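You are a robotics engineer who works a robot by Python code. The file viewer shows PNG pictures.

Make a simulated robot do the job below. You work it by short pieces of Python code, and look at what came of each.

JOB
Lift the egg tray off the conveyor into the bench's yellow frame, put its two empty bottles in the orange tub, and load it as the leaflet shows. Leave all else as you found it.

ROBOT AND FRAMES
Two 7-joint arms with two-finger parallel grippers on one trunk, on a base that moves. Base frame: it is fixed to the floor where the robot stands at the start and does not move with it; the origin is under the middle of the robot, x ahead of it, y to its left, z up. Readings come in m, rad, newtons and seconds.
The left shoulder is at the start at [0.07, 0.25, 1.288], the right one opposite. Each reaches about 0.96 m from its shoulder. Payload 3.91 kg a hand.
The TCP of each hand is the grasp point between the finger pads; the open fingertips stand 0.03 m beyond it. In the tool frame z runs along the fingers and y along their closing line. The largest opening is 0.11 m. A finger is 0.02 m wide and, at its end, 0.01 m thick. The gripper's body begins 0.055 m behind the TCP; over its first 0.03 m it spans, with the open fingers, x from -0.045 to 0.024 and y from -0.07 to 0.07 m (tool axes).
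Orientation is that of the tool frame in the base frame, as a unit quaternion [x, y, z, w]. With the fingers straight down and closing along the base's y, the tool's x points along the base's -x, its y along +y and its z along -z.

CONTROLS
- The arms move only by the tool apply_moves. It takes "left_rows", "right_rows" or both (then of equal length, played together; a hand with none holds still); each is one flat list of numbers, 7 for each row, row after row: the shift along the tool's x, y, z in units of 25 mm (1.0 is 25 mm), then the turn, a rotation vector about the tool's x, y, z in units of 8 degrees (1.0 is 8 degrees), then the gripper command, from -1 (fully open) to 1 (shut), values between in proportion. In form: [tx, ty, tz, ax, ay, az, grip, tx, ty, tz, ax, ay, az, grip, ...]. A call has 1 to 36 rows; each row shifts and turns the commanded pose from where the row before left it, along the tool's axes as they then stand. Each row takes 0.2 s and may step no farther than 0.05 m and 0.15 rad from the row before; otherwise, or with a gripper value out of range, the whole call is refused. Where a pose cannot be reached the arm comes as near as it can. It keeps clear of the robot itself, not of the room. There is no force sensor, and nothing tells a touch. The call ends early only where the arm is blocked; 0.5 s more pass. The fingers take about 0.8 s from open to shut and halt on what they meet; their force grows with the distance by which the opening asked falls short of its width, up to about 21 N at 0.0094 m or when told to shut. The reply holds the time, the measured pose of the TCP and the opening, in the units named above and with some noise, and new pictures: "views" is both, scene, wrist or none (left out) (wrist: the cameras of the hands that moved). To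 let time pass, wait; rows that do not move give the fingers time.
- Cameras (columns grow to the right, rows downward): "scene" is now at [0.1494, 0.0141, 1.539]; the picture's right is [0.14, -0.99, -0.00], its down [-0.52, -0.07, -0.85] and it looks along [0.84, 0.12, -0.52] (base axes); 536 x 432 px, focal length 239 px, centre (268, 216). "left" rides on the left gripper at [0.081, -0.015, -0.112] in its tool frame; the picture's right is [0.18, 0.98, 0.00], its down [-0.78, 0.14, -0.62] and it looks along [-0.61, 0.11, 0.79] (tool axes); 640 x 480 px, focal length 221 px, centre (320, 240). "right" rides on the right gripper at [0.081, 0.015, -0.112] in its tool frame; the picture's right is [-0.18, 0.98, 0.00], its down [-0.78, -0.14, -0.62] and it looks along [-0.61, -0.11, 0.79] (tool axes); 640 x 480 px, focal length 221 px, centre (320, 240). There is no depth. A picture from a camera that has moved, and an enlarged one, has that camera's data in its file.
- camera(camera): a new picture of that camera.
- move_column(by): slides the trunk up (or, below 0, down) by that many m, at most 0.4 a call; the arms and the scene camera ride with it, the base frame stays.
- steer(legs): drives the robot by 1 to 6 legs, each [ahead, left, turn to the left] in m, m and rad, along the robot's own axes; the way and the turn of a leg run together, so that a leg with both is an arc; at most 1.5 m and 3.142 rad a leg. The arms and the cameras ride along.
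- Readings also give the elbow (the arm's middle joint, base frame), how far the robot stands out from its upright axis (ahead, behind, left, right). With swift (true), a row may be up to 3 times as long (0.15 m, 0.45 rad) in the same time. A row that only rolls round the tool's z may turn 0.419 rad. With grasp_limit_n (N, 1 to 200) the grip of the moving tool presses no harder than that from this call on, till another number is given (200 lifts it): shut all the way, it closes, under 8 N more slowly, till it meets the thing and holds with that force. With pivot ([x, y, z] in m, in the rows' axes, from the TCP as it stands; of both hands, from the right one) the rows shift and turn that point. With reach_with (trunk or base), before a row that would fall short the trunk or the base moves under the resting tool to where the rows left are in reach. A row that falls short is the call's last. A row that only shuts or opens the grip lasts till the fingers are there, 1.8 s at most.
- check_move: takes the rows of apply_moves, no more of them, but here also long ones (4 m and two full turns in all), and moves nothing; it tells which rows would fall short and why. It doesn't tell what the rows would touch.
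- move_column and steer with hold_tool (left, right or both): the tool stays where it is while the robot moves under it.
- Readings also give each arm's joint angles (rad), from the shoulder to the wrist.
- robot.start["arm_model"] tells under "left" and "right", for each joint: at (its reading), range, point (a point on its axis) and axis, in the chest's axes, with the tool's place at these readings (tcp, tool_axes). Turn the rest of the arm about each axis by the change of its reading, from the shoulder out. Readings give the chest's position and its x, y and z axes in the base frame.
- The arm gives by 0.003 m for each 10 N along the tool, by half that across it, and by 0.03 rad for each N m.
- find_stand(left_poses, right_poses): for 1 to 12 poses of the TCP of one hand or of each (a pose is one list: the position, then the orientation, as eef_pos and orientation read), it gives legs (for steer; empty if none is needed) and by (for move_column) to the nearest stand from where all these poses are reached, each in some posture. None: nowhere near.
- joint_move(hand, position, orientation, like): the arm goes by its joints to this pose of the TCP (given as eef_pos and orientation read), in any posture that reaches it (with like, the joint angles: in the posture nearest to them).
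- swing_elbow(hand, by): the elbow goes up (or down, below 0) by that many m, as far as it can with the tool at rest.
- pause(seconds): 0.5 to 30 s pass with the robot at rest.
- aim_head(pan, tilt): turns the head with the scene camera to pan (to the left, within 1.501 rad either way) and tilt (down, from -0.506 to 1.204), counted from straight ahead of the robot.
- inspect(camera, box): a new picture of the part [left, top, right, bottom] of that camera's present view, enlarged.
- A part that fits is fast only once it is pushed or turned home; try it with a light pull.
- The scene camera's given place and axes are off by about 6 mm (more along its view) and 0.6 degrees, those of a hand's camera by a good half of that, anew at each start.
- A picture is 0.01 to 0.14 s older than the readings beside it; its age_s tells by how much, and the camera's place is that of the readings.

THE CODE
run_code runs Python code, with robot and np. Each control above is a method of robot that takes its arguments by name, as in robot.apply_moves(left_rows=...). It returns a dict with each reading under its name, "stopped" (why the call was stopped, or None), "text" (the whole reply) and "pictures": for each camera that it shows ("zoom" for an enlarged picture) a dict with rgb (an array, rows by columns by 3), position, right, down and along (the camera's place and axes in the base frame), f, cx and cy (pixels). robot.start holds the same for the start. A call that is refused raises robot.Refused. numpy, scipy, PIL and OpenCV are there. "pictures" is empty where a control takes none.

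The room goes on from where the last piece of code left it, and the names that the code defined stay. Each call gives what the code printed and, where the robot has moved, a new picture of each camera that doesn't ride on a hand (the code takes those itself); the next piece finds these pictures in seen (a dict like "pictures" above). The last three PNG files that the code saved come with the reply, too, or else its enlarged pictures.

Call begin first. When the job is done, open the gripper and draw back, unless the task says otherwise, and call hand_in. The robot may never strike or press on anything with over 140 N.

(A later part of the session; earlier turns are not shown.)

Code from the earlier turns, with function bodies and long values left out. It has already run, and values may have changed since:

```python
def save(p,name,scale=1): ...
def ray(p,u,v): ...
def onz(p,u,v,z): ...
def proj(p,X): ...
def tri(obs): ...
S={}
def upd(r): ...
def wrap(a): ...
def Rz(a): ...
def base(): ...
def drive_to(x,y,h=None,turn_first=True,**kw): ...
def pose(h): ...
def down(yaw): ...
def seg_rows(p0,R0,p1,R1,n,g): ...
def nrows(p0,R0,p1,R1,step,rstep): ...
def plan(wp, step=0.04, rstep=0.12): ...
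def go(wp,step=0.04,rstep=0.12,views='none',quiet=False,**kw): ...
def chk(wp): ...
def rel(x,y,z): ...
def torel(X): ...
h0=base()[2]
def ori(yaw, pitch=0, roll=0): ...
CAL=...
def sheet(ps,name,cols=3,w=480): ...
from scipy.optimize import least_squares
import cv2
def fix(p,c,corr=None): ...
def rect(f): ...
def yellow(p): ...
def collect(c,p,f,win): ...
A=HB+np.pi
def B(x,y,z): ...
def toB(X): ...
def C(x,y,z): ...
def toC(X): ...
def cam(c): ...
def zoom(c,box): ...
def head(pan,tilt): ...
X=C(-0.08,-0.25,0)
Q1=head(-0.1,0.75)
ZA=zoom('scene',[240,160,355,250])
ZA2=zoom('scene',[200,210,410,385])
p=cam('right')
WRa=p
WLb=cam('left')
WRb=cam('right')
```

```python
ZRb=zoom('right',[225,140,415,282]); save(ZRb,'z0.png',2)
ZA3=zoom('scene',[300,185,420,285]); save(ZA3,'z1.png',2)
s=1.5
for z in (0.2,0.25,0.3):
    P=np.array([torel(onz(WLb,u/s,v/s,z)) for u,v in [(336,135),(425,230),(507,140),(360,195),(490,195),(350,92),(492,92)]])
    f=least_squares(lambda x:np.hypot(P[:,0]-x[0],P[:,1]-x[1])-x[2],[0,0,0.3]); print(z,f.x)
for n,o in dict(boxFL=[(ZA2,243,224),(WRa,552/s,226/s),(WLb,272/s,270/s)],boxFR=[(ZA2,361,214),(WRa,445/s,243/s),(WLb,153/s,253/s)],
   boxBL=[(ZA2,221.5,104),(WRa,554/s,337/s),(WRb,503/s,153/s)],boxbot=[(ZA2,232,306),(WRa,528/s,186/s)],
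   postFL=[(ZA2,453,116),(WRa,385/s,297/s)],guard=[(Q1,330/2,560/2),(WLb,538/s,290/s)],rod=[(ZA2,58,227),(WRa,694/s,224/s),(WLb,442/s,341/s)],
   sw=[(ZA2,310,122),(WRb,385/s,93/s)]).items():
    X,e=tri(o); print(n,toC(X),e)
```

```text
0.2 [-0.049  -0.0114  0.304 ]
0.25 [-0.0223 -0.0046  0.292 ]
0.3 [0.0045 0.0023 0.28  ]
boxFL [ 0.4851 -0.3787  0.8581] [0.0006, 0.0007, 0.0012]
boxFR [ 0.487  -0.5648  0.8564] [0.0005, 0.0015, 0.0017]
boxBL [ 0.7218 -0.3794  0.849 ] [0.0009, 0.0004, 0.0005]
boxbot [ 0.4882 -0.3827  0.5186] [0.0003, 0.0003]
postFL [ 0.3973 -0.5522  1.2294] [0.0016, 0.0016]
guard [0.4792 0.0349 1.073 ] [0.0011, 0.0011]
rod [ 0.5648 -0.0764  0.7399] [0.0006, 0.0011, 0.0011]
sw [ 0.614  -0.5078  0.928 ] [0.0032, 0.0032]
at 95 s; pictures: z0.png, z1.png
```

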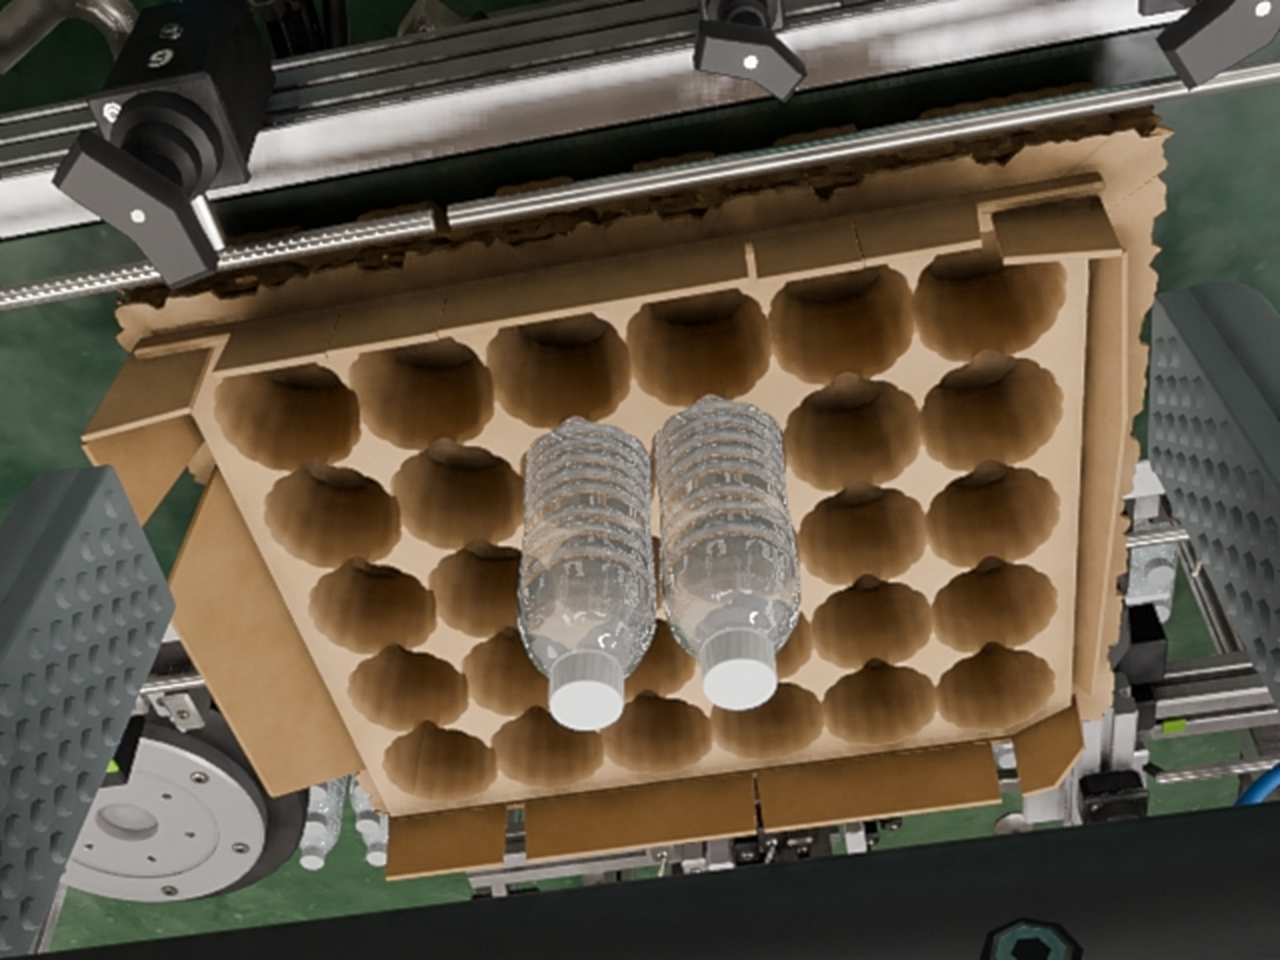

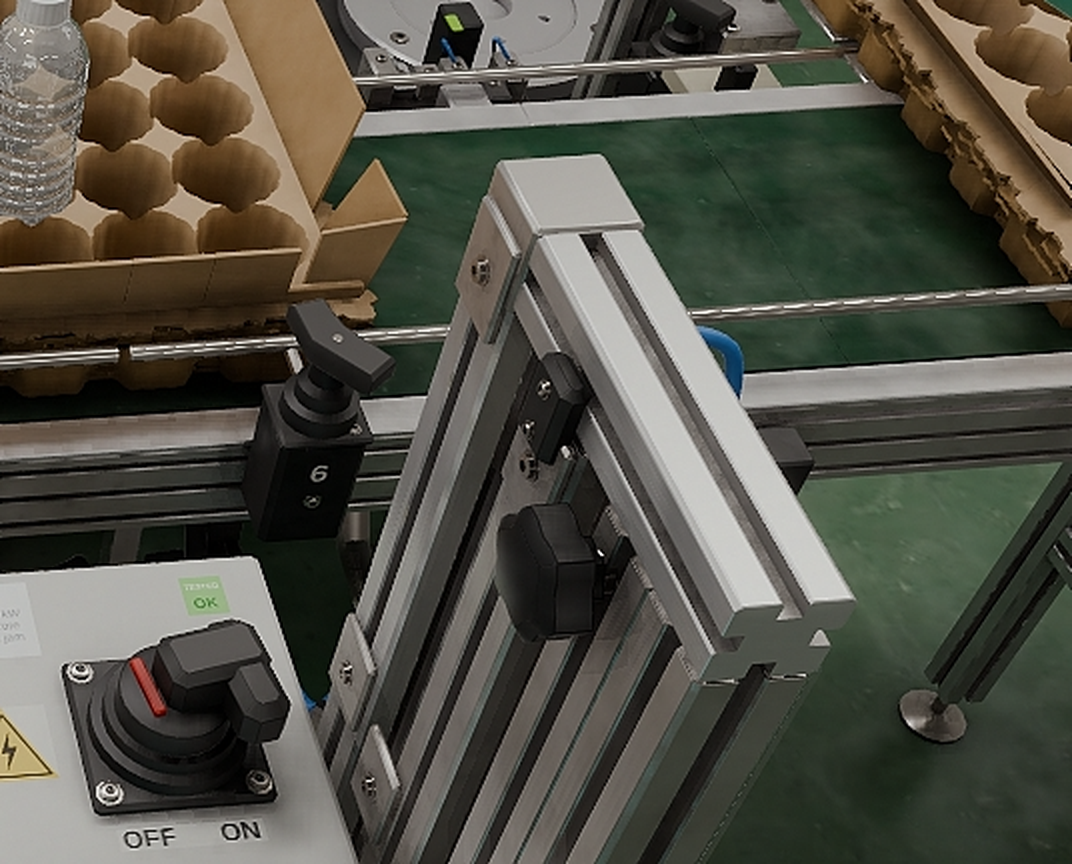

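```python
F=dict(capL=((469,239),(740,683)),capR=((588,231),(586,704)),
 backflapR=((766,133),(387,879)),backflapRbase=((761,193),(388,815)),backflapL=((211,163),(1000,800)),
 rflapBackTop=((863,209),(273,797)),rflapBackBase=((778,237),(360,772)),rflapFrontTop=((934,360),(168,590)),rflapFrontBase=((879,470),(215,470)),
 frontflapRtop=((864,513),(217,374)),frontflapLtop=((161,540),(1122,254)),fl2=((247,540),(1000,262)),tabR=((978,480),(83,441)),
 rimFL=((110,622),(1170,131)),rimBL=((108,235),(1108,716)),lflapFtop=((143,555),(1123,345)),lflapBtop=((128,255),(1103,668)),
 cupBL=((211,260),(996,686)),cupBR=((708,235),(440,761)),cup2L=((232,464),(992,408)),cup2R=((783,431),(333,515)),
 knob6=((903,608),(138,216)),knob5=((432,695),(750,62)),rail=((672,626),(441,217)))
TF={}
for n,(a,b) in F.items():
    X,e=tri([(ZA,a[0]/2,a[1]/2),(ZRb,b[0]/2,b[1]/2)]); TF[n]=toC(X); print(n,toC(X),e)
for n,o in dict(pBL=[(ZA3,497/2,161/2),(WRb,243/s,230/s)],pBR=[(ZA3,603/2,154/2),(WRb,192/s,241/s)],pFL=[(ZA3,735/2,608/2),(WRa,385/s,297/s)]).items():
    X,e=tri(o); print(n,toC(X),e)
print(toC(onz(ZA3,855/2,600/2,1.215)),toC(onz(ZA3,735/2,608/2,1.215)))
```

```text
capL [ 1.0007 -0.4296  1.0193] [0.0001, 0.0001]
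capR [ 0.9942 -0.4908  1.0251] [0.0001, 0.0001]
backflapR [ 1.2192 -0.6544  0.9262] [0.0014, 0.0014]
backflapRbase [ 1.21   -0.6548  0.8873] [0.0013, 0.0013]
backflapL [ 1.2418 -0.3079  0.9093] [0.001, 0.001]
rflapBackTop [ 1.1601 -0.7031  0.9064] [0.0019, 0.0019]
rflapBackBase [ 1.2001 -0.6695  0.8597] [0.0006, 0.0006]
rflapFrontTop [ 0.9859 -0.6874  0.9284] [0.0046, 0.0046]
rflapFrontBase [ 0.9678 -0.666   0.8667] [0.0013, 0.0013]
frontflapRtop [ 0.8911 -0.6274  0.9082] [0.0021, 0.0021]
frontflapLtop [ 0.9067 -0.2588  0.9062] [0.0009, 0.0009]
fl2 [ 0.9034 -0.3047  0.9044] [0.0005, 0.0005]
tabR [ 0.9158 -0.6984  0.9034] [0.0014, 0.0014]
rimFL [ 0.8788 -0.2315  0.8731] [0.0019, 0.0019]
rimBL [ 1.2328 -0.2398  0.8656] [0.0, 0.0]
lflapFtop [ 1.0019 -0.2414  0.8182] [0.0138, 0.0138]
lflapBtop [ 1.1527 -0.2531  0.9048] [0.0032, 0.0032]
cupBL [ 1.1828 -0.3036  0.8775] [0.0011, 0.0011]
cupBR [ 1.1707 -0.6122  0.8862] [0.0008, 0.0008]
cup2L [ 0.9992 -0.3031  0.8722] [0.0004, 0.0004]
cup2R [ 1.0025 -0.6193  0.8696] [0.0011, 0.0011]
knob6 [ 0.8146 -0.6254  0.9151] [0.0012, 0.0012]
knob5 [ 0.8223 -0.3922  0.8652] [0.0006, 0.0006]
rail [ 0.8662 -0.527   0.8581] [0.0006, 0.0006]
pBL [ 0.645  -0.5841  1.19  ] [0.0012, 0.0012]
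pBR [ 0.6456 -0.6265  1.1896] [0.0012, 0.0012]
pFL [ 0.3802 -0.5387  1.2648] [0.0006, 0.0006]
[ 0.415 -0.607  1.215] [ 0.4152 -0.5702  1.215 ]
at 95 s; pictures: none, as the robot has not moved
```

```python
def baseC(): b=base(); return np.r_[toC([b[0],b[1],0])[:2],wrap(b[2]-A)]
r=go({'left':[(C(0.52,-0.10,1.36),ori(A,-0.3))],'right':[(C(0.55,-0.42,1.36),ori(A,0.0))]})
X=C(0.15,-0.262,0); drive_to(X[0],X[1],A); print(baseC())
Q2=head(0,0.95); save(Q2,'a1.png',2)
WLc=cam('left'); save(WLc,'l.png',1.5)
```

```text
left at [0.5102 0.1455 1.3585] err [ 0.0011 -0.0001 -0.0015] rot [-0.003   0.0005 -0.0008] open 0.11
right at [ 0.6795 -0.1288  1.3616] err [-0.0009 -0.0025  0.0016] rot [ 0.0019 -0.0078  0.0015] open 0.11
base [ 0.2551 -0.1684  0.466 ]
[ 0.1515 -0.2655 -0.0026]
at 101 s; pictures: scene, a1.png, l.png
```

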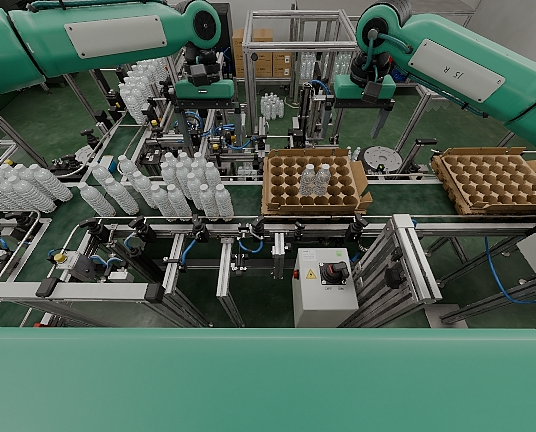

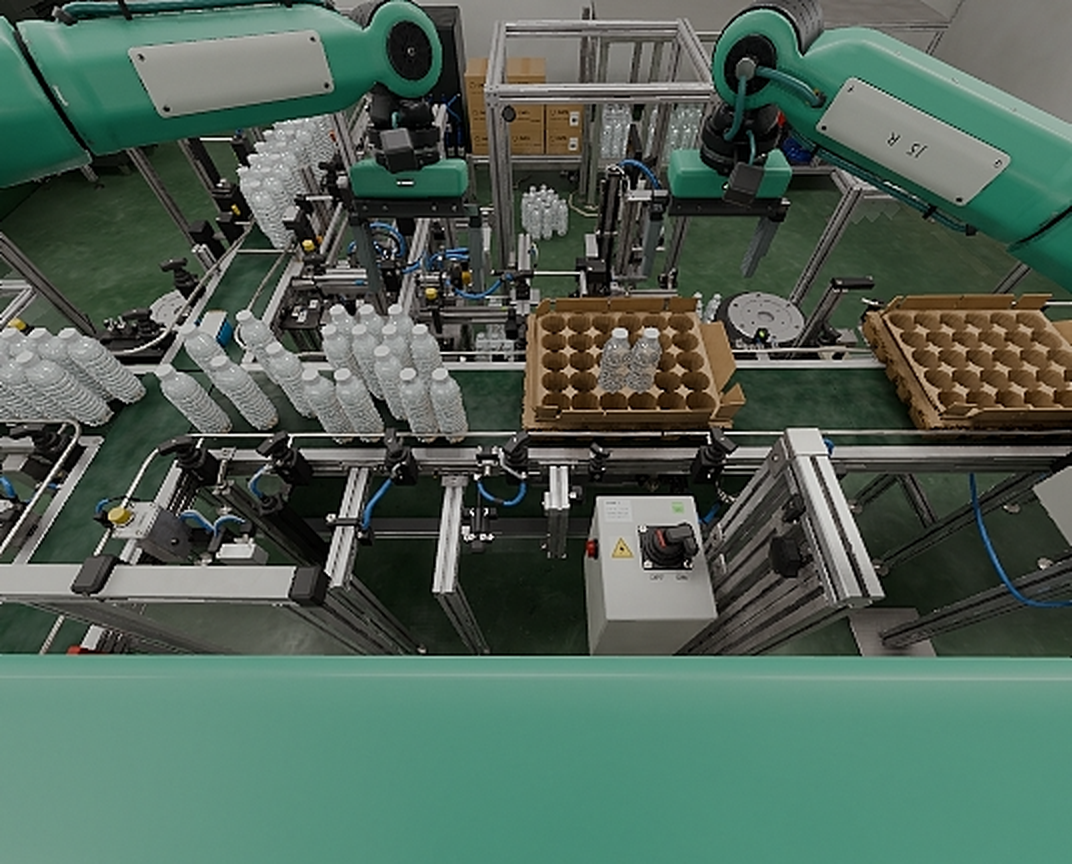

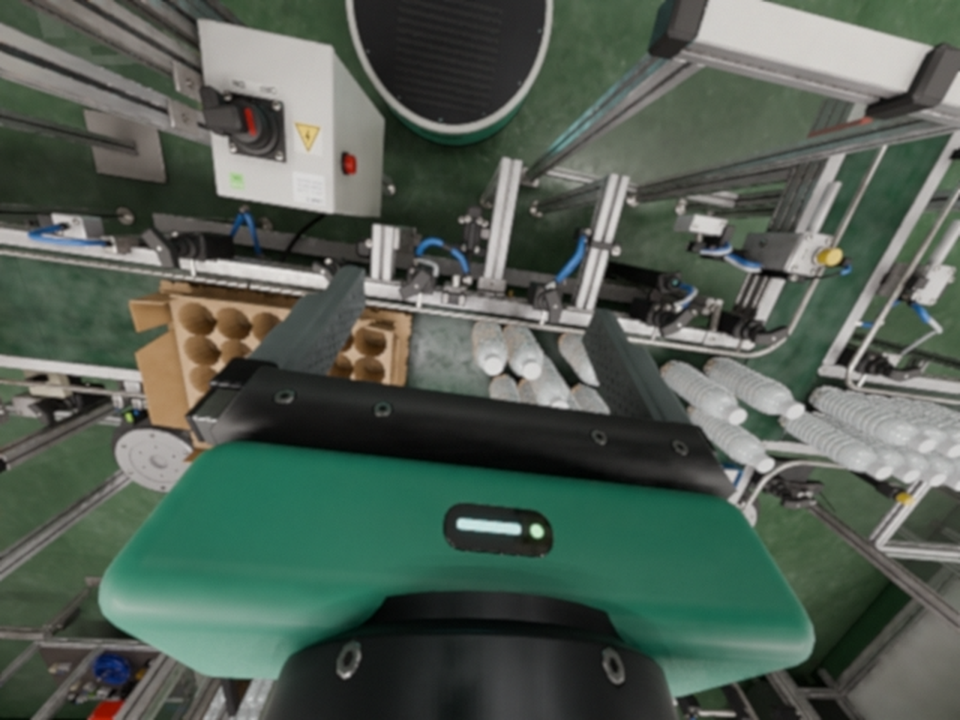

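```python
feet={n:toC(onz(ZA2,u/2,v/2,0.005))[:2] for n,(u,v) in dict(postFL=(592,810),postBL=(558,618),boxleg=(488,678),boxleg2=(476,662),rodleg=(203,722),rodleg2=(218,705),guardF=(105,830),guardB=(106,777)).items()}
for n,v in feet.items(): print(n,v,[round(float(np.hypot(*(v-np.array([x,-0.2655])))),3) for x in(0.24,0.27,0.29)])
r=go({'left':[(C(0.84,-0.14,1.25),ori(A-0.5,0.15))],'right':[(C(0.88,-0.58,1.33),ori(A+0.3,0.15))]})
print(toC(S['left_elbow']),toC(S['right_elbow']),S['chest position'])
upd(robot.pause(seconds=0.5))
WLd=cam('left'); WRd=cam('right'); save(WLd,'l.png',1.5); save(WRd,'r.png',1.5)
```

```text
postFL [ 0.4255 -0.563 ] [0.351, 0.336, 0.327]
postBL [ 0.6518 -0.5675] [0.511, 0.487, 0.471]
boxleg [ 0.5847 -0.4592] [0.395, 0.37, 0.353]
boxleg2 [ 0.6056 -0.4464] [0.408, 0.381, 0.364]
rodleg [ 0.5636 -0.0817] [0.372, 0.346, 0.33]
rodleg2 [ 0.582  -0.1011] [0.379, 0.353, 0.335]
guardF [0.4542 0.037 ] [0.371, 0.354, 0.344]
guardB [0.5112 0.0398] [0.408, 0.389, 0.377]
left at [0.8129 0.2566 1.251 ] err [0.0002 0.0021 0.001 ] rot [-0.0014  0.0038 -0.0028] open 0.11
right at [ 1.049  -0.1222  1.3278] err [ 0.0019 -0.0021 -0.0022] rot [ 0.0007  0.0035 -0.0018] open 0.11
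[0.5835 0.1609 1.5148] [ 0.528  -0.7737  1.4665] [0.2658, -0.1648, 1.488]
at 104 s; pictures: scene, l.png, r.png
```

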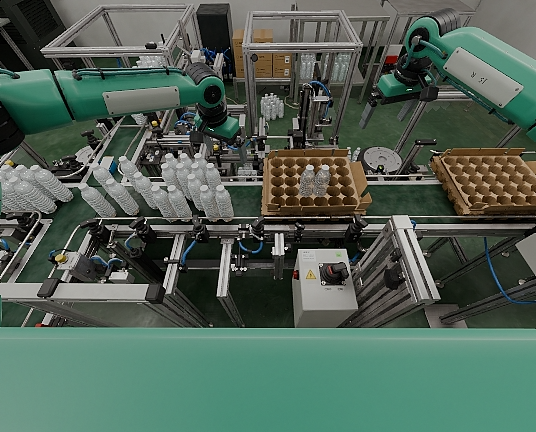

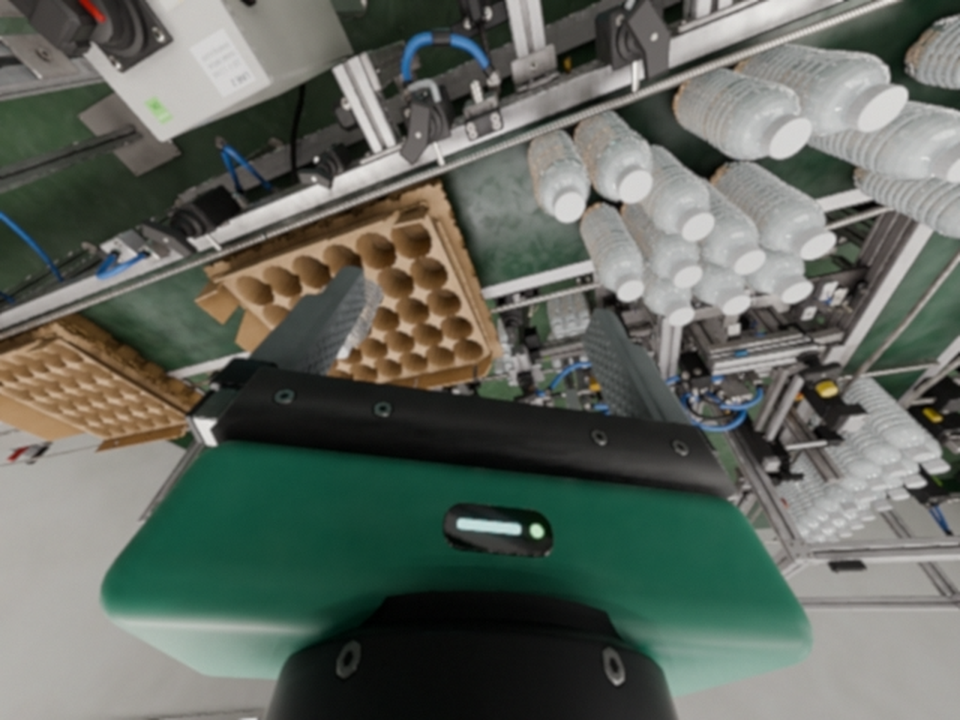

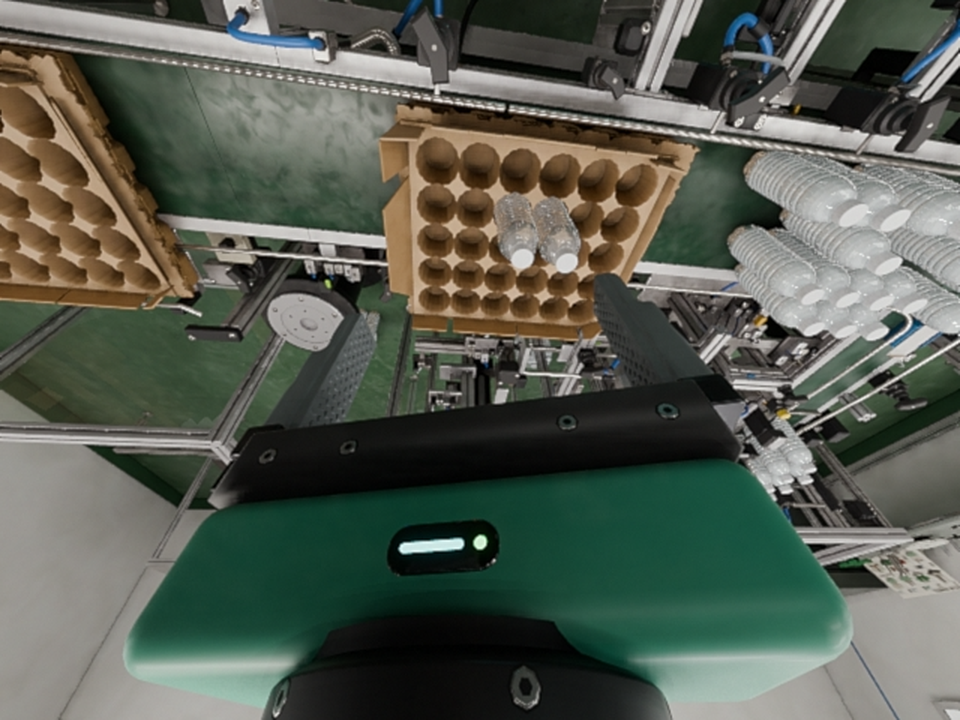

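```python
ZL=zoom('left',[120,105,350,278]); save(ZL,'z0.png',2)
ZR=zoom('right',[240,58,480,238]); save(ZR,'z1.png',2)
ZS=zoom('scene',[255,135,380,230]); save(ZS,'z2.png',2)
```

```text
at 104 s; pictures: z0.png, z1.png, z2.png
```

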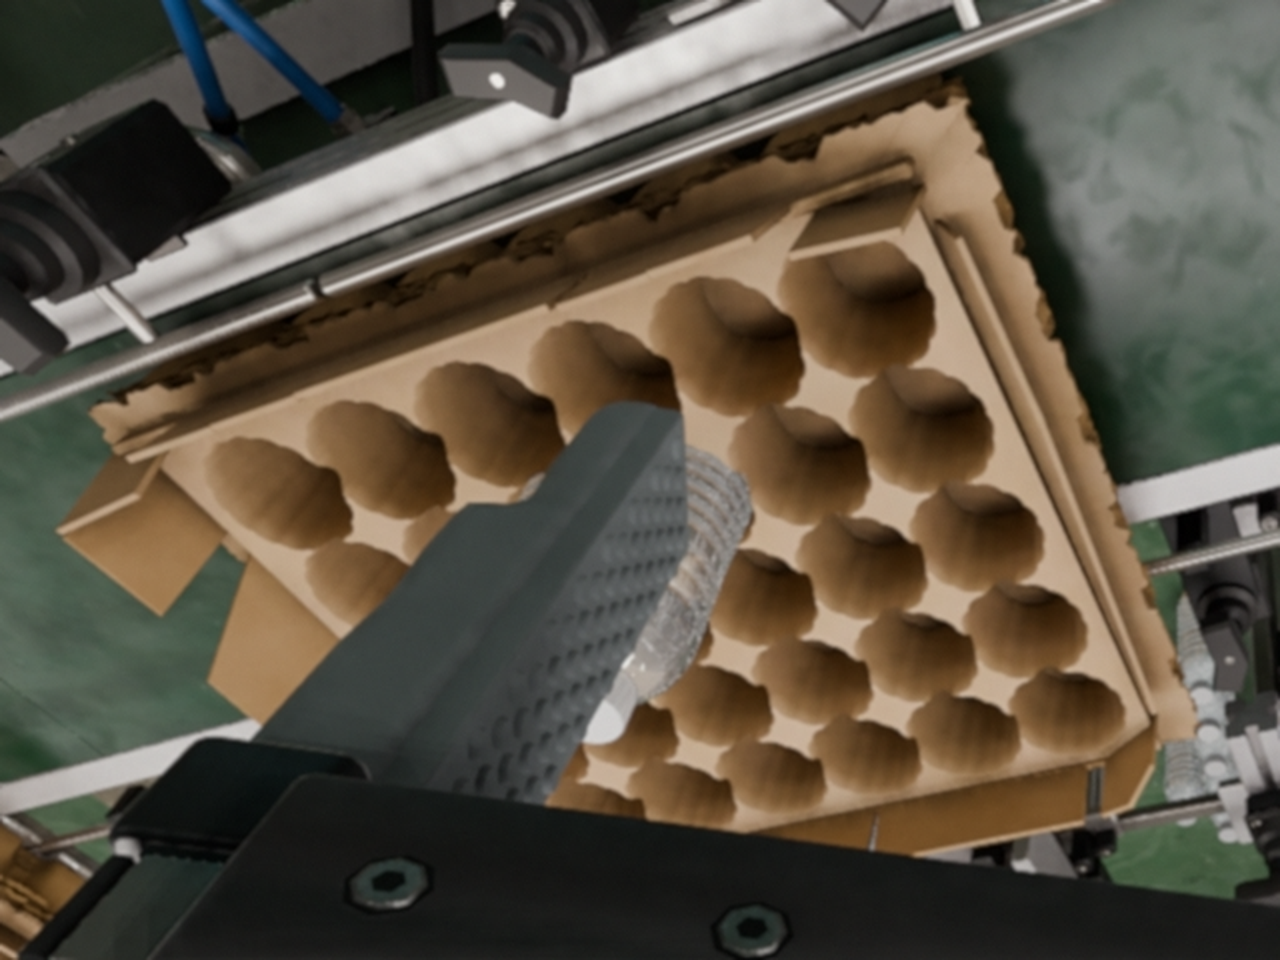

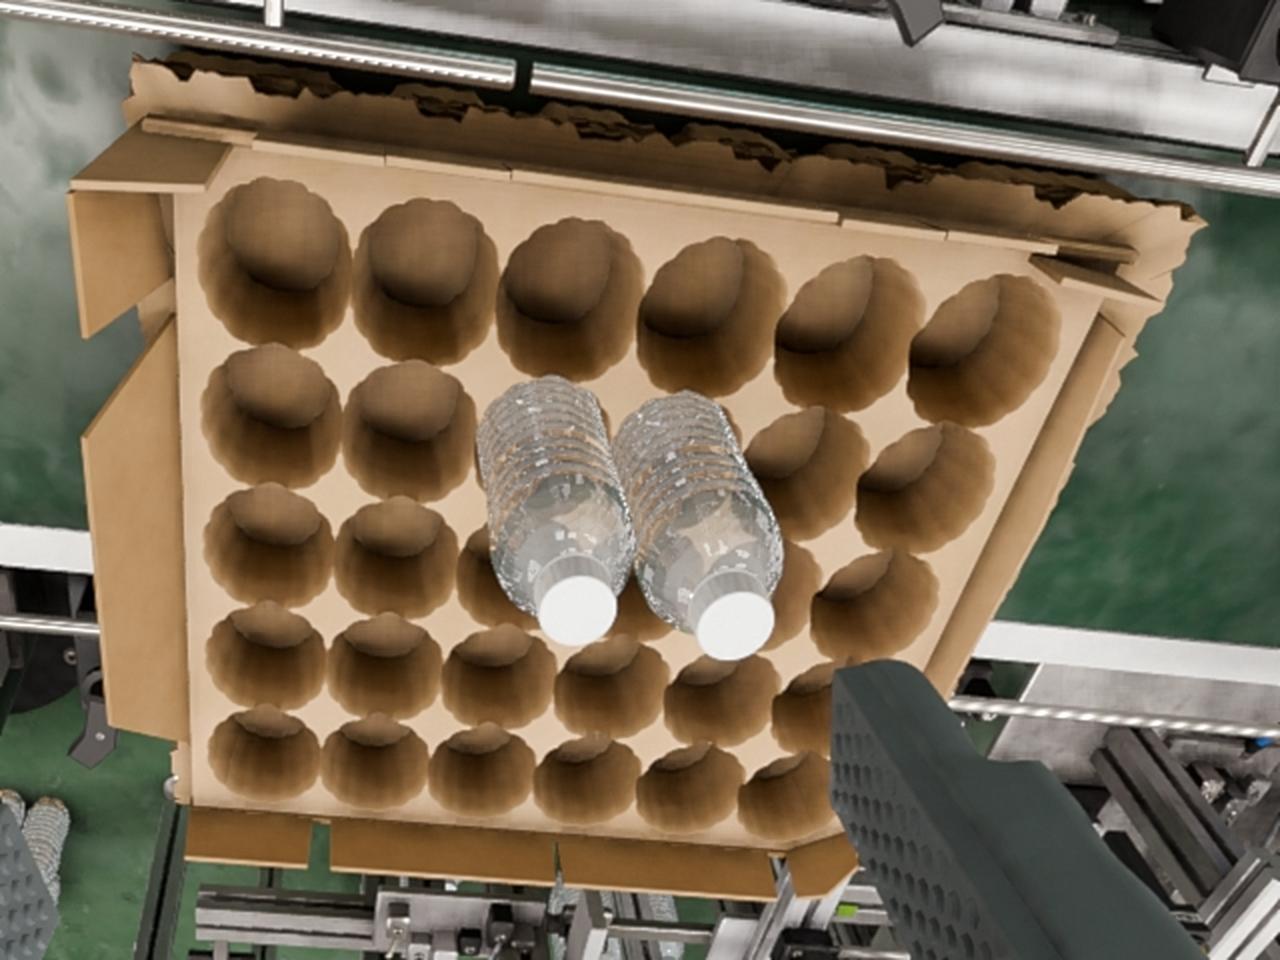

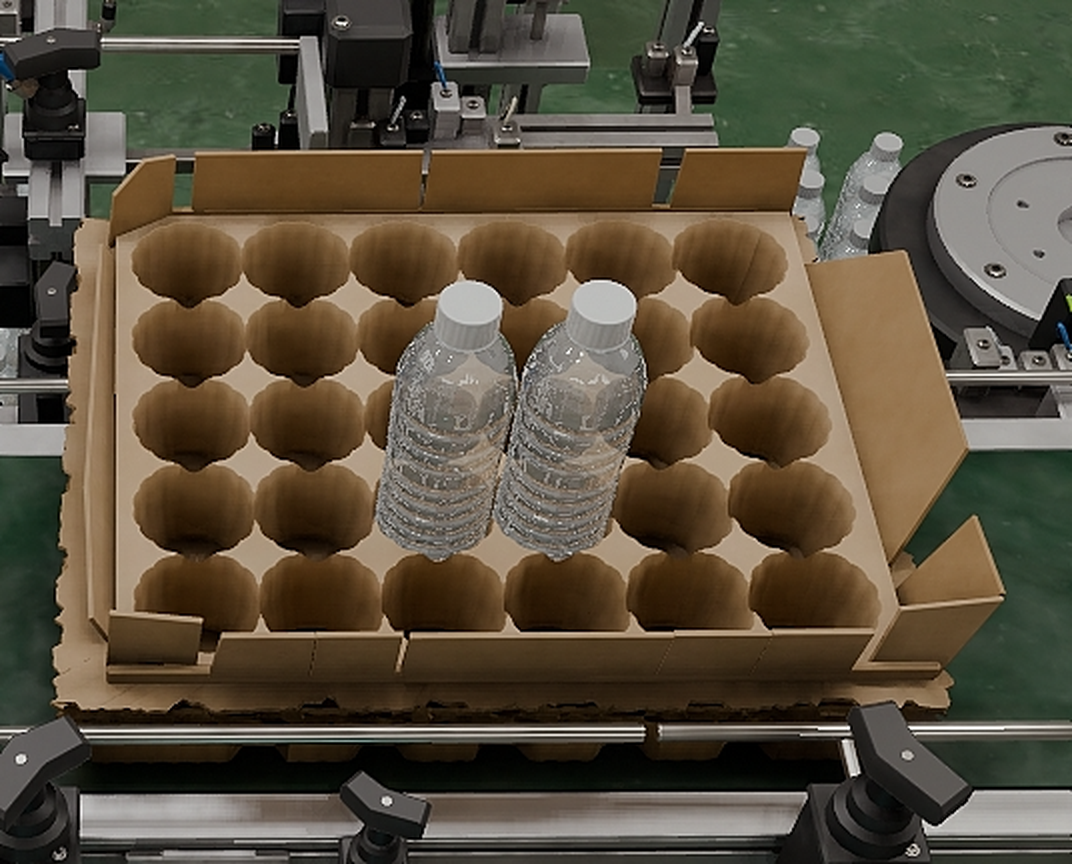

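```python
V=dict(S=ZS,L=ZL,R=ZR,A=ZA,Rb=ZRb)
F2=dict(capL=dict(S=(470,302),R=(735,625),A=(469,239),Rb=(740,683)),capR=dict(S=(603,301),R=(577,610),A=(588,231),Rb=(586,704)),
 backflapR=dict(S=(806,149),R=(187,859),A=(766,133),Rb=(387,879)),backflapL=dict(S=(195,153),R=(775,896),L=(1087,830),A=(211,163)),
 rflapBackTop=dict(S=(906,251),R=(109,724),A=(863,209),Rb=(273,797)),rflapBackBase=dict(S=(806,265),R=(188,742),A=(778,237),Rb=(360,772)),
 rflapFrontTop=dict(S=(968,449),R=(83,438),L=(209,682),A=(934,360)),rflapFrontBase=dict(S=(890,565),R=(174,315),L=(246,561),A=(879,470)),
 tabR=dict(S=(1003,596),R=(70,190),L=(58,531),A=(978,480)),tabRb=dict(S=(975,516),R=(84,337),L=(162,613),A=(946,417)),
 frontflapRtop=dict(S=(874,629),R=(254,147),A=(864,513),Rb=(217,374)),frontflapLtop=dict(S=(109,612),R=(1158,300),L=(900,233),A=(161,540)),
 rimFL=dict(S=(55,706),R=(1207,222),L=(968,100),A=(110,622)),rimFR=dict(S=(948,706),R=(133,62),L=(90,411)),rimBL=dict(S=(78,220),L=(1196,735),A=(108,235)),
 lflapFtop=dict(S=(92,617),R=(1124,337),L=(958,238),A=(143,555)),lflapBtop=dict(S=(98,255),L=(1138,690),A=(128,255)),
 cupBL=dict(S=(187,259),L=(1068,712),A=(211,260),Rb=(996,686)),cupBR=dict(S=(731,260),R=(264,752),A=(708,235)),cup2L=dict(S=(193,507),R=(925,486),L=(922,429)),cup2R=dict(S=(790,508),R=(271,416),A=(783,431)),
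 cup1R=dict(R=(274,263),L=(280,492)),cup1L=dict(R=(985,350),L=(857,305)))
for n,d in F2.items():
    X,e=tri([(V[k],u/2,v/2) for k,(u,v) in d.items()]); TF[n]=toC(X); print(n,toC(X),e)
```

```text
capL [ 1.012  -0.4316  1.0103] [0.0014, 0.001, 0.0006, 0.0017]
capR [ 1.012  -0.4954  1.0106] [0.0014, 0.0012, 0.0011, 0.0019]
backflapR [ 1.2468 -0.6646  0.9067] [0.0009, 0.0002, 0.0014, 0.0021]
backflapL [ 1.2496 -0.3083  0.9045] [0.0004, 0.0038, 0.003, 0.0006]
rflapBackTop [ 1.1548 -0.701   0.911 ] [0.0014, 0.0009, 0.0014, 0.0024]
rflapBackBase [ 1.1965 -0.6676  0.863 ] [0.0012, 0.0003, 0.0007, 0.0009]
rflapFrontTop [ 1.0083 -0.7017  0.9101] [0.0009, 0.0003, 0.002, 0.0014]
rflapFrontBase [ 0.9705 -0.6677  0.8645] [0.0007, 0.0007, 0.0011, 0.0007]
tabR [ 0.917  -0.6998  0.9022] [0.0018, 0.001, 0.0032, 0.0008]
tabRb [ 0.9711 -0.6995  0.8997] [0.0017, 0.0004, 0.0029, 0.0013]
frontflapRtop [ 0.896  -0.6305  0.9035] [0.002, 0.0004, 0.0012, 0.0033]
frontflapLtop [ 0.9097 -0.2596  0.9016] [0.0016, 0.0025, 0.0003, 0.0006]
rimFL [ 0.8877 -0.2296  0.8594] [0.003, 0.0015, 0.0027, 0.0045]
rimFR [ 0.8847 -0.6809  0.8542] [0.0016, 0.0006, 0.0014]
rimBL [ 1.2401 -0.2392  0.8614] [0.0012, 0.0003, 0.001]
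lflapFtop [ 0.9305 -0.2493  0.8717] [0.0007, 0.0002, 0.0012, 0.0004]
lflapBtop [ 1.1679 -0.2509  0.8969] [0.0027, 0.003, 0.0007]
cupBL [ 1.1976 -0.3026  0.8665] [0.0027, 0.0013, 0.0014, 0.0027]
cupBR [ 1.1989 -0.6231  0.8649] [0.0011, 0.0016, 0.0008]
cup2L [ 1.0095 -0.3037  0.8629] [0.0025, 0.002, 0.0009]
cup2R [ 1.0096 -0.6236  0.8632] [0.001, 0.0013, 0.0003]
cup1R [ 0.9469 -0.6252  0.8569] [0.0001, 0.0001]
cup1L [ 0.9457 -0.304   0.8619] [0.0004, 0.0004]
at 104 s; pictures: none, as the robot has not moved
```

```python
def blobs(p,col,minA=12):
    hsv=cv2.cvtColor(p['rgb'],cv2.COLOR_RGB2HSV); Hh,Ss,Vv=[hsv[...,i].astype(int) for i in range(3)]
    m={'y':(Hh>17)&(Hh<32)&(Ss>130)&(Vv>70),'g':(Hh>55)&(Hh<78)&(Ss>140)&(Vv>45),'b':(Hh>98)&(Hh<118)&(Ss>120)&(Vv>50)}[col]
    n,lab,st,ce=cv2.connectedComponentsWithStats(m.astype(np.uint8))
    return [(ce[i]+0.5,st[i,4],st[i,2],st[i,3]) for i in range(1,n) if st[i,4]>=minA]
CF=[fix(p,c) for c,p in CAL]
ps=CF[-1]
guess=dict(y1=('y',(347,227)),g1=('g',(345,203)),y2=('y',(341,184)),b1=('b',(373,250)),b2=('b',(383,226)),b3=('b',(411,251)),y3=('y',(448,263)),b4=('b',(481,263)))
BOT={n:onz(ps,*uv,1.04) for n,(c,uv) in guess.items()}
pp=CF[7-1+0]
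BOT['g2']=onz(CF[5],213/1.5,420/1.5,1.04);BOT['g3']=onz(CF[5],114/1.5,432/1.5,1.04)
for n in BOT:
    X=BOT[n]
    for tol in (0.025,0.012,0.008):
        obs=[]
        for p in CF:
            dist=(X-p['position'])@p['along']
            if dist<0.1: continue
            uv=proj(p,X); sz=p['f']*0.03/dist
            c=[(np.linalg.norm(b[0]-uv),b) for b in blobs(p,n[0]) if 0.6*sz<max(b[2],b[3])<2.2*sz and b[1]>0.4*sz*sz]
            if c:
                d,b=min(c,key=lambda t:t[0])
                if d*dist/p['f']<tol: obs.append((p,*b[0]))
        if len(obs)>=2: X,e=tri(obs)
    BOT[n]=X; print(n,toB(X),len(obs),max(e))
```

```text
y1 [-0.0275 -0.3257  1.0464] 14 0.0051
g1 [ 0.1044 -0.334   1.0426] 12 0.0026
y2 [ 0.2187 -0.3283  1.0442] 13 0.0045
b1 [-0.1217 -0.4005  1.0446] 10 0.0083
b2 [-0.01   -0.4571  1.0467] 10 0.0041
b3 [-0.1194 -0.5259  1.0455] 13 0.0042
y3 [-0.1551 -0.6252  1.0441] 9 0.0033
b4 [-0.1429 -0.7362  1.0438] 9 0.003
g2 [-0.0208 -0.5706  1.0429] 4 0.0023
g3 [-0.0232 -0.7163  1.0427] 6 0.0025
at 104 s; pictures: none, as the robot has not moved
```

```python
for a,b in [((495,97),(466,200)),((725,93),(640,198))]:
    print(toC(tri([(Q2,a[0]/2,a[1]/2),(Q1,b[0]/2,b[1]/2)])[0]))
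X=C(0.28,-0.266,0); drive_to(X[0],X[1],None); print(baseC())
r=go({'left':[(C(1.0,-0.22,1.2),ori(A-0.9,0.3))],'right':[(C(1.0,-0.62,1.25),ori(A+0.6,0.35))]})
print(toC(S['left_elbow']),toC(S['right_elbow']),S['chest position'])
upd(robot.pause(seconds=0.5))
WLe=cam('left'); WRe=cam('right'); save(WLe,'l.png',1.5); save(WRe,'r.png',1.5)
```

```text
[ 1.5182 -0.1662  1.249 ]
[ 1.4643 -0.6586  1.2641]
base [ 0.3684 -0.1107  0.472 ]
[ 0.2787 -0.2651  0.0034]
left at [0.9607 0.2841 1.2253] err [-0.0309  0.0288  0.0253] rot [0.019  0.0753 0.2004] open 0.11
right at [ 1.1646 -0.0797  1.2933] err [-0.0076  0.0218  0.0433] rot [-0.0875  0.0703 -0.1709] open 0.11
[0.7214 0.1347 1.4922] [ 0.6338 -0.7966  1.4951] [0.3774, -0.1076, 1.4971]
at 108 s; pictures: scene, l.png, r.png
```

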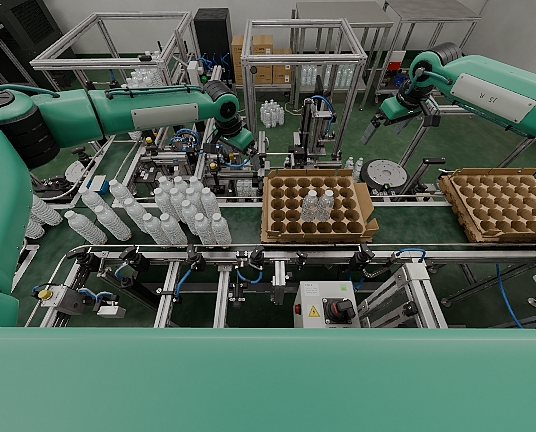

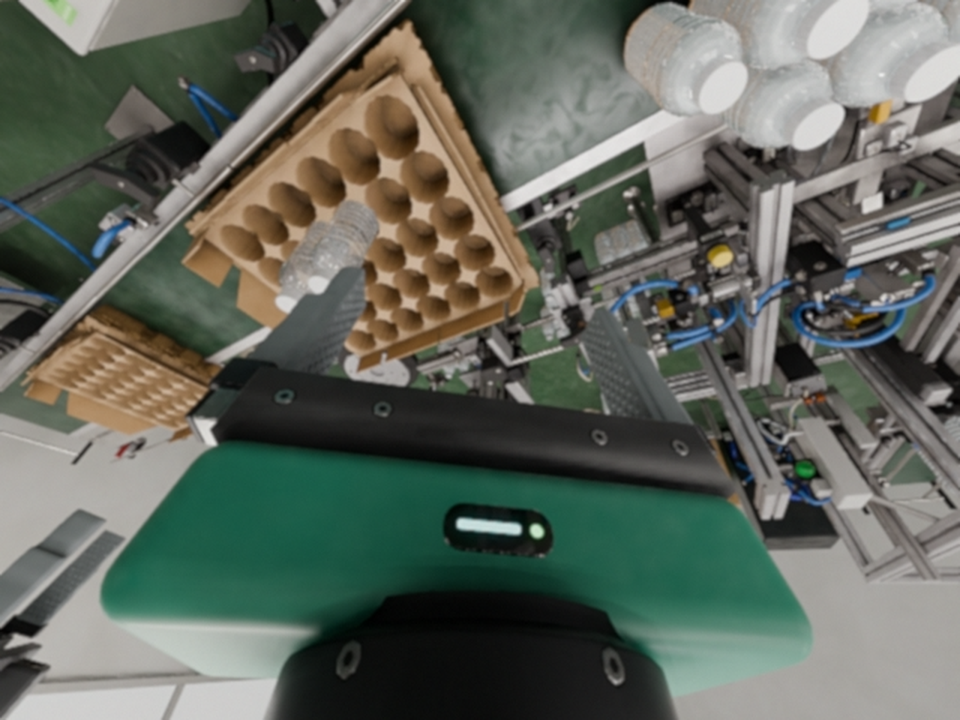

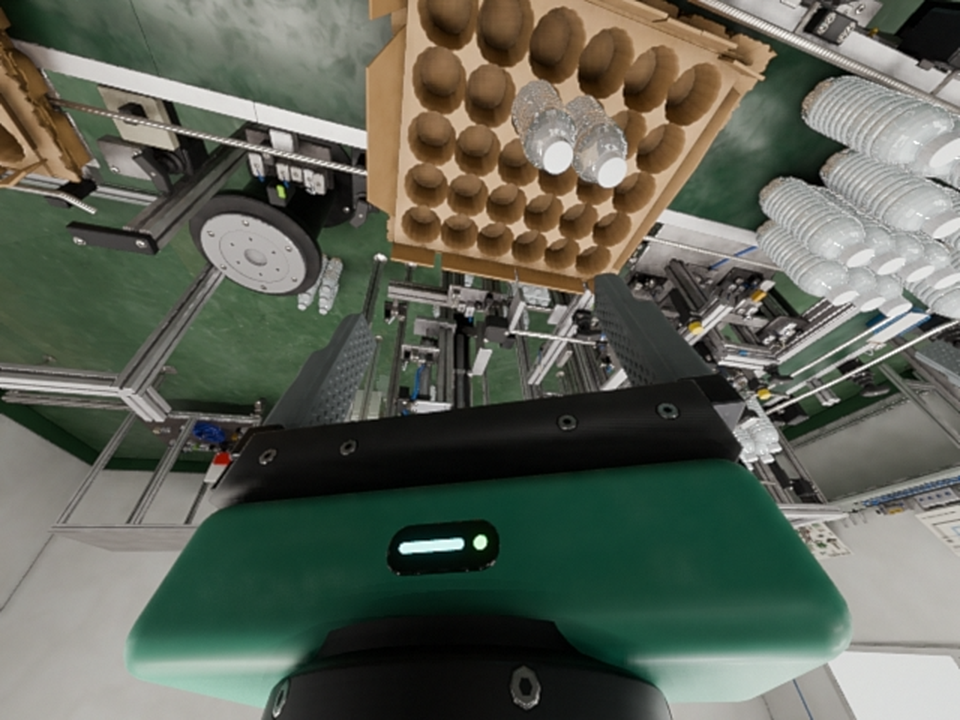

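```python
print(r['text'])
ZL2=zoom('left',[225,10,385,215]); save(ZL2,'z0.png',2)
ZR2=zoom('right',[380,10,540,200]); save(ZR2,'z1.png',2)
```

```text
t: 107.1
left_eef_pos: [0.9607, 0.2841, 1.2253]
left_orientation: [0.114, 0.987, -0.016, 0.11]
left_opening: 0.11
left_joint angles: [1.567, 0.435, -1.789, 1.4, 1.545, -1.133, 0.283]
left_elbow: [0.5828, 0.446, 1.4922]
right_eef_pos: [1.1646, -0.0797, 1.2933]
right_orientation: [-0.43, 0.895, 0.056, 0.105]
right_opening: 0.11
right_joint angles: [1.541, 0.833, -1.569, 1.403, -1.614, 1.309, -2.997]
right_elbow: [0.9252, -0.4245, 1.4951]
right hand out of reach, approached as far as the arm can: row 2 (row 2: joint 7 at its end (1 is at the shoulder); short by 0.006 m and 0.017 rad)
left joints allow a turn about the tool's z of: [3.142, -2.618]
right joints allow a turn about the tool's z of: [5.934, 0.0]
trunk travel left (down, up): [-0.922, 0.018]
robot x, y, heading: [0.3683, -0.1107, 0.472]
stands out: [0.764, 0.29, 0.48, 0.605]
chest position: [0.3774, -0.1076, 1.4971]
chest axes: [[0.8926, 0.4509, -0.0047], [-0.4509, 0.8926, 0.0007], [0.0045, 0.0015, 1.0]]
head pan, tilt: [0.002, 0.948]
at 108 s; pictures: z0.png, z1.png
```

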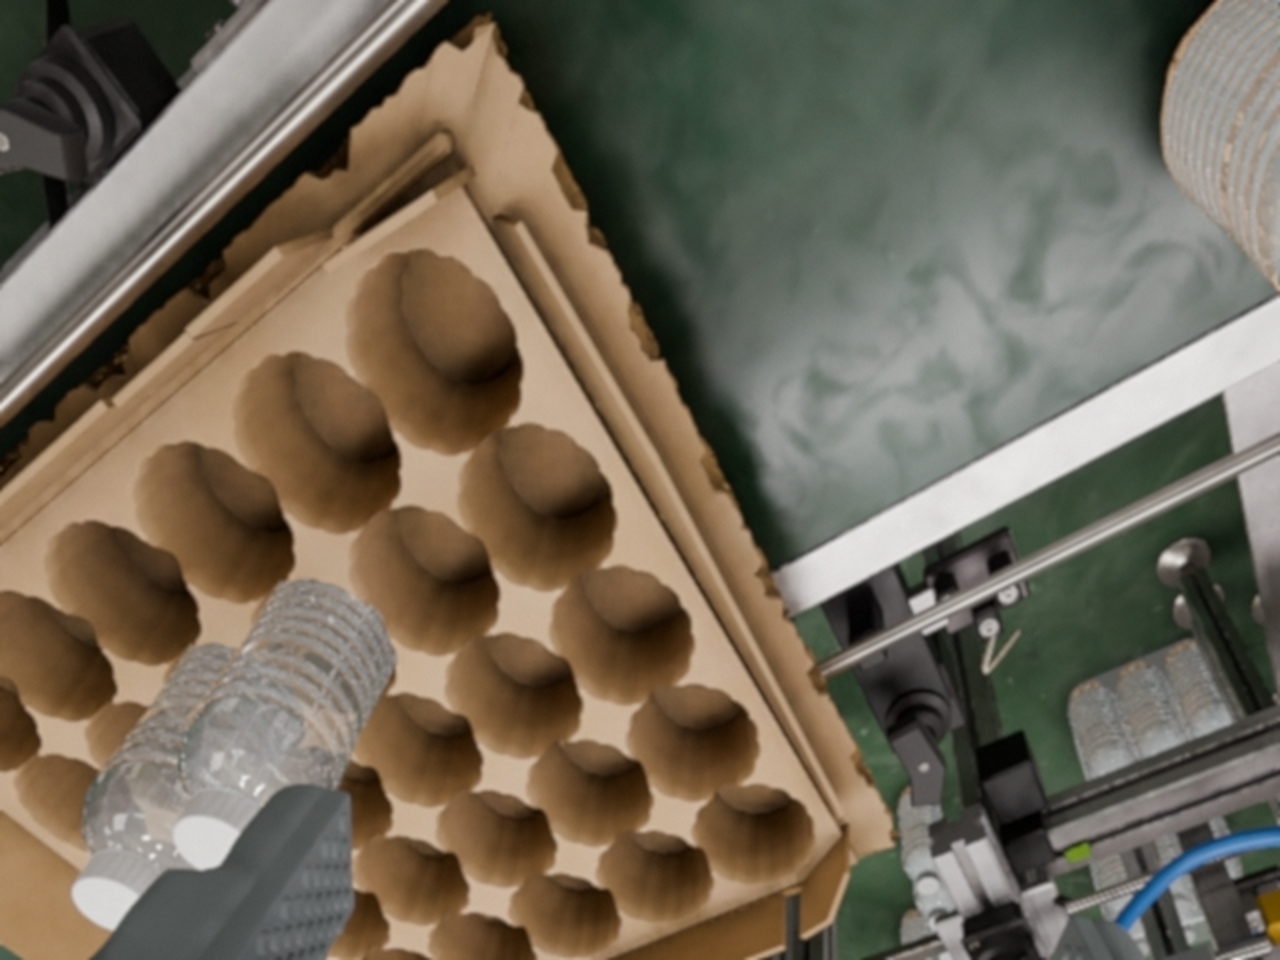

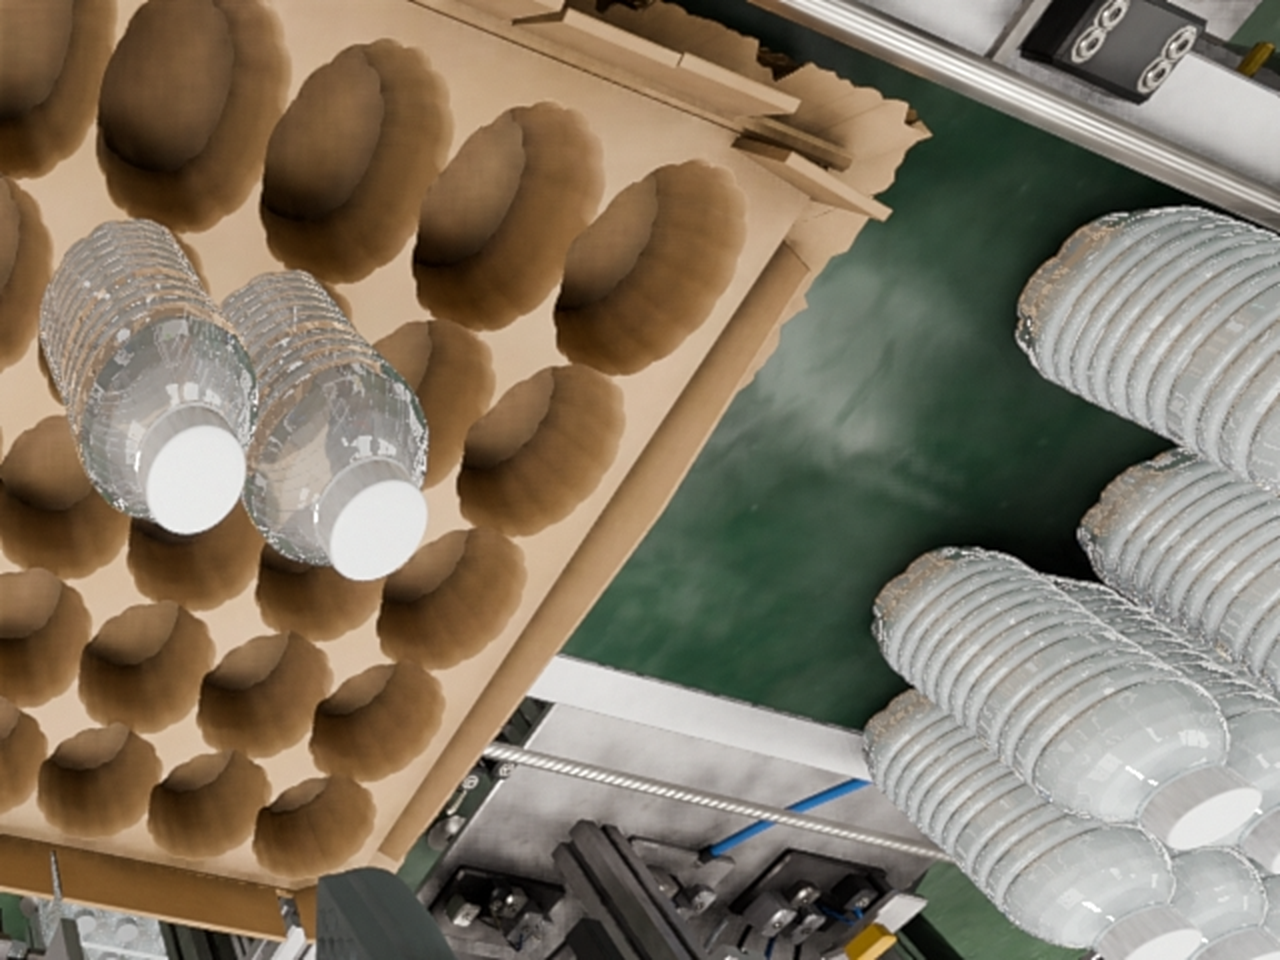

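```python
def edge3d(pa,pts,pb,poly):
    out=[]
    for u,v in pts:
        o,d=ray(pa,u/2,v/2)
        for (a,b) in zip(poly[:-1],poly[1:]):
            ob,d1=ray(pb,a[0]/2,a[1]/2); _,d2=ray(pb,b[0]/2,b[1]/2); n=np.cross(d1,d2)
            X=o+d*((ob-o)@n)/(d@n); uv=proj(pb,X)*2; t=(uv-a)@(np.array(b)-a)/np.sum((np.array(b)-a)**2)
            if -0.1<=t<=1.1: out.append(toC(X)); break
    return np.array(out)
print('top');print(edge3d(ZR2,[(804,266),(735,390),(658,516),(560,646),(480,752),(402,855)],ZL2,[(515,224),(655,470),(838,838)]))
print('base');print(edge3d(ZR2,[(808,198),(700,360),(600,520),(500,672),(385,850)],ZL2,[(468,188),(838,845)]))
print(toC(tri([(ZR2,806/2,267/2),(ZL2,518/2,222/2)])[0]))
ZS2=zoom('scene',[252,165,312,250]); save(ZS2,'z0.png',2)
```

```text
top
[[ 0.9311 -0.2507  0.8668]
 [ 0.9704 -0.2488  0.8732]
 [ 1.0169 -0.2476  0.8778]
 [ 1.0762 -0.2511  0.8782]
 [ 1.133  -0.2545  0.8786]
 [ 1.1976 -0.2583  0.879 ]]
base
[[ 0.9145 -0.2609  0.859 ]
 [ 0.9669 -0.2617  0.8598]
 [ 1.0276 -0.2618  0.8638]
 [ 1.0984 -0.2626  0.866 ]
 [ 1.2017 -0.2634  0.8703]]
[ 0.9307 -0.2495  0.8665]
at 108 s; pictures: z0.png
```

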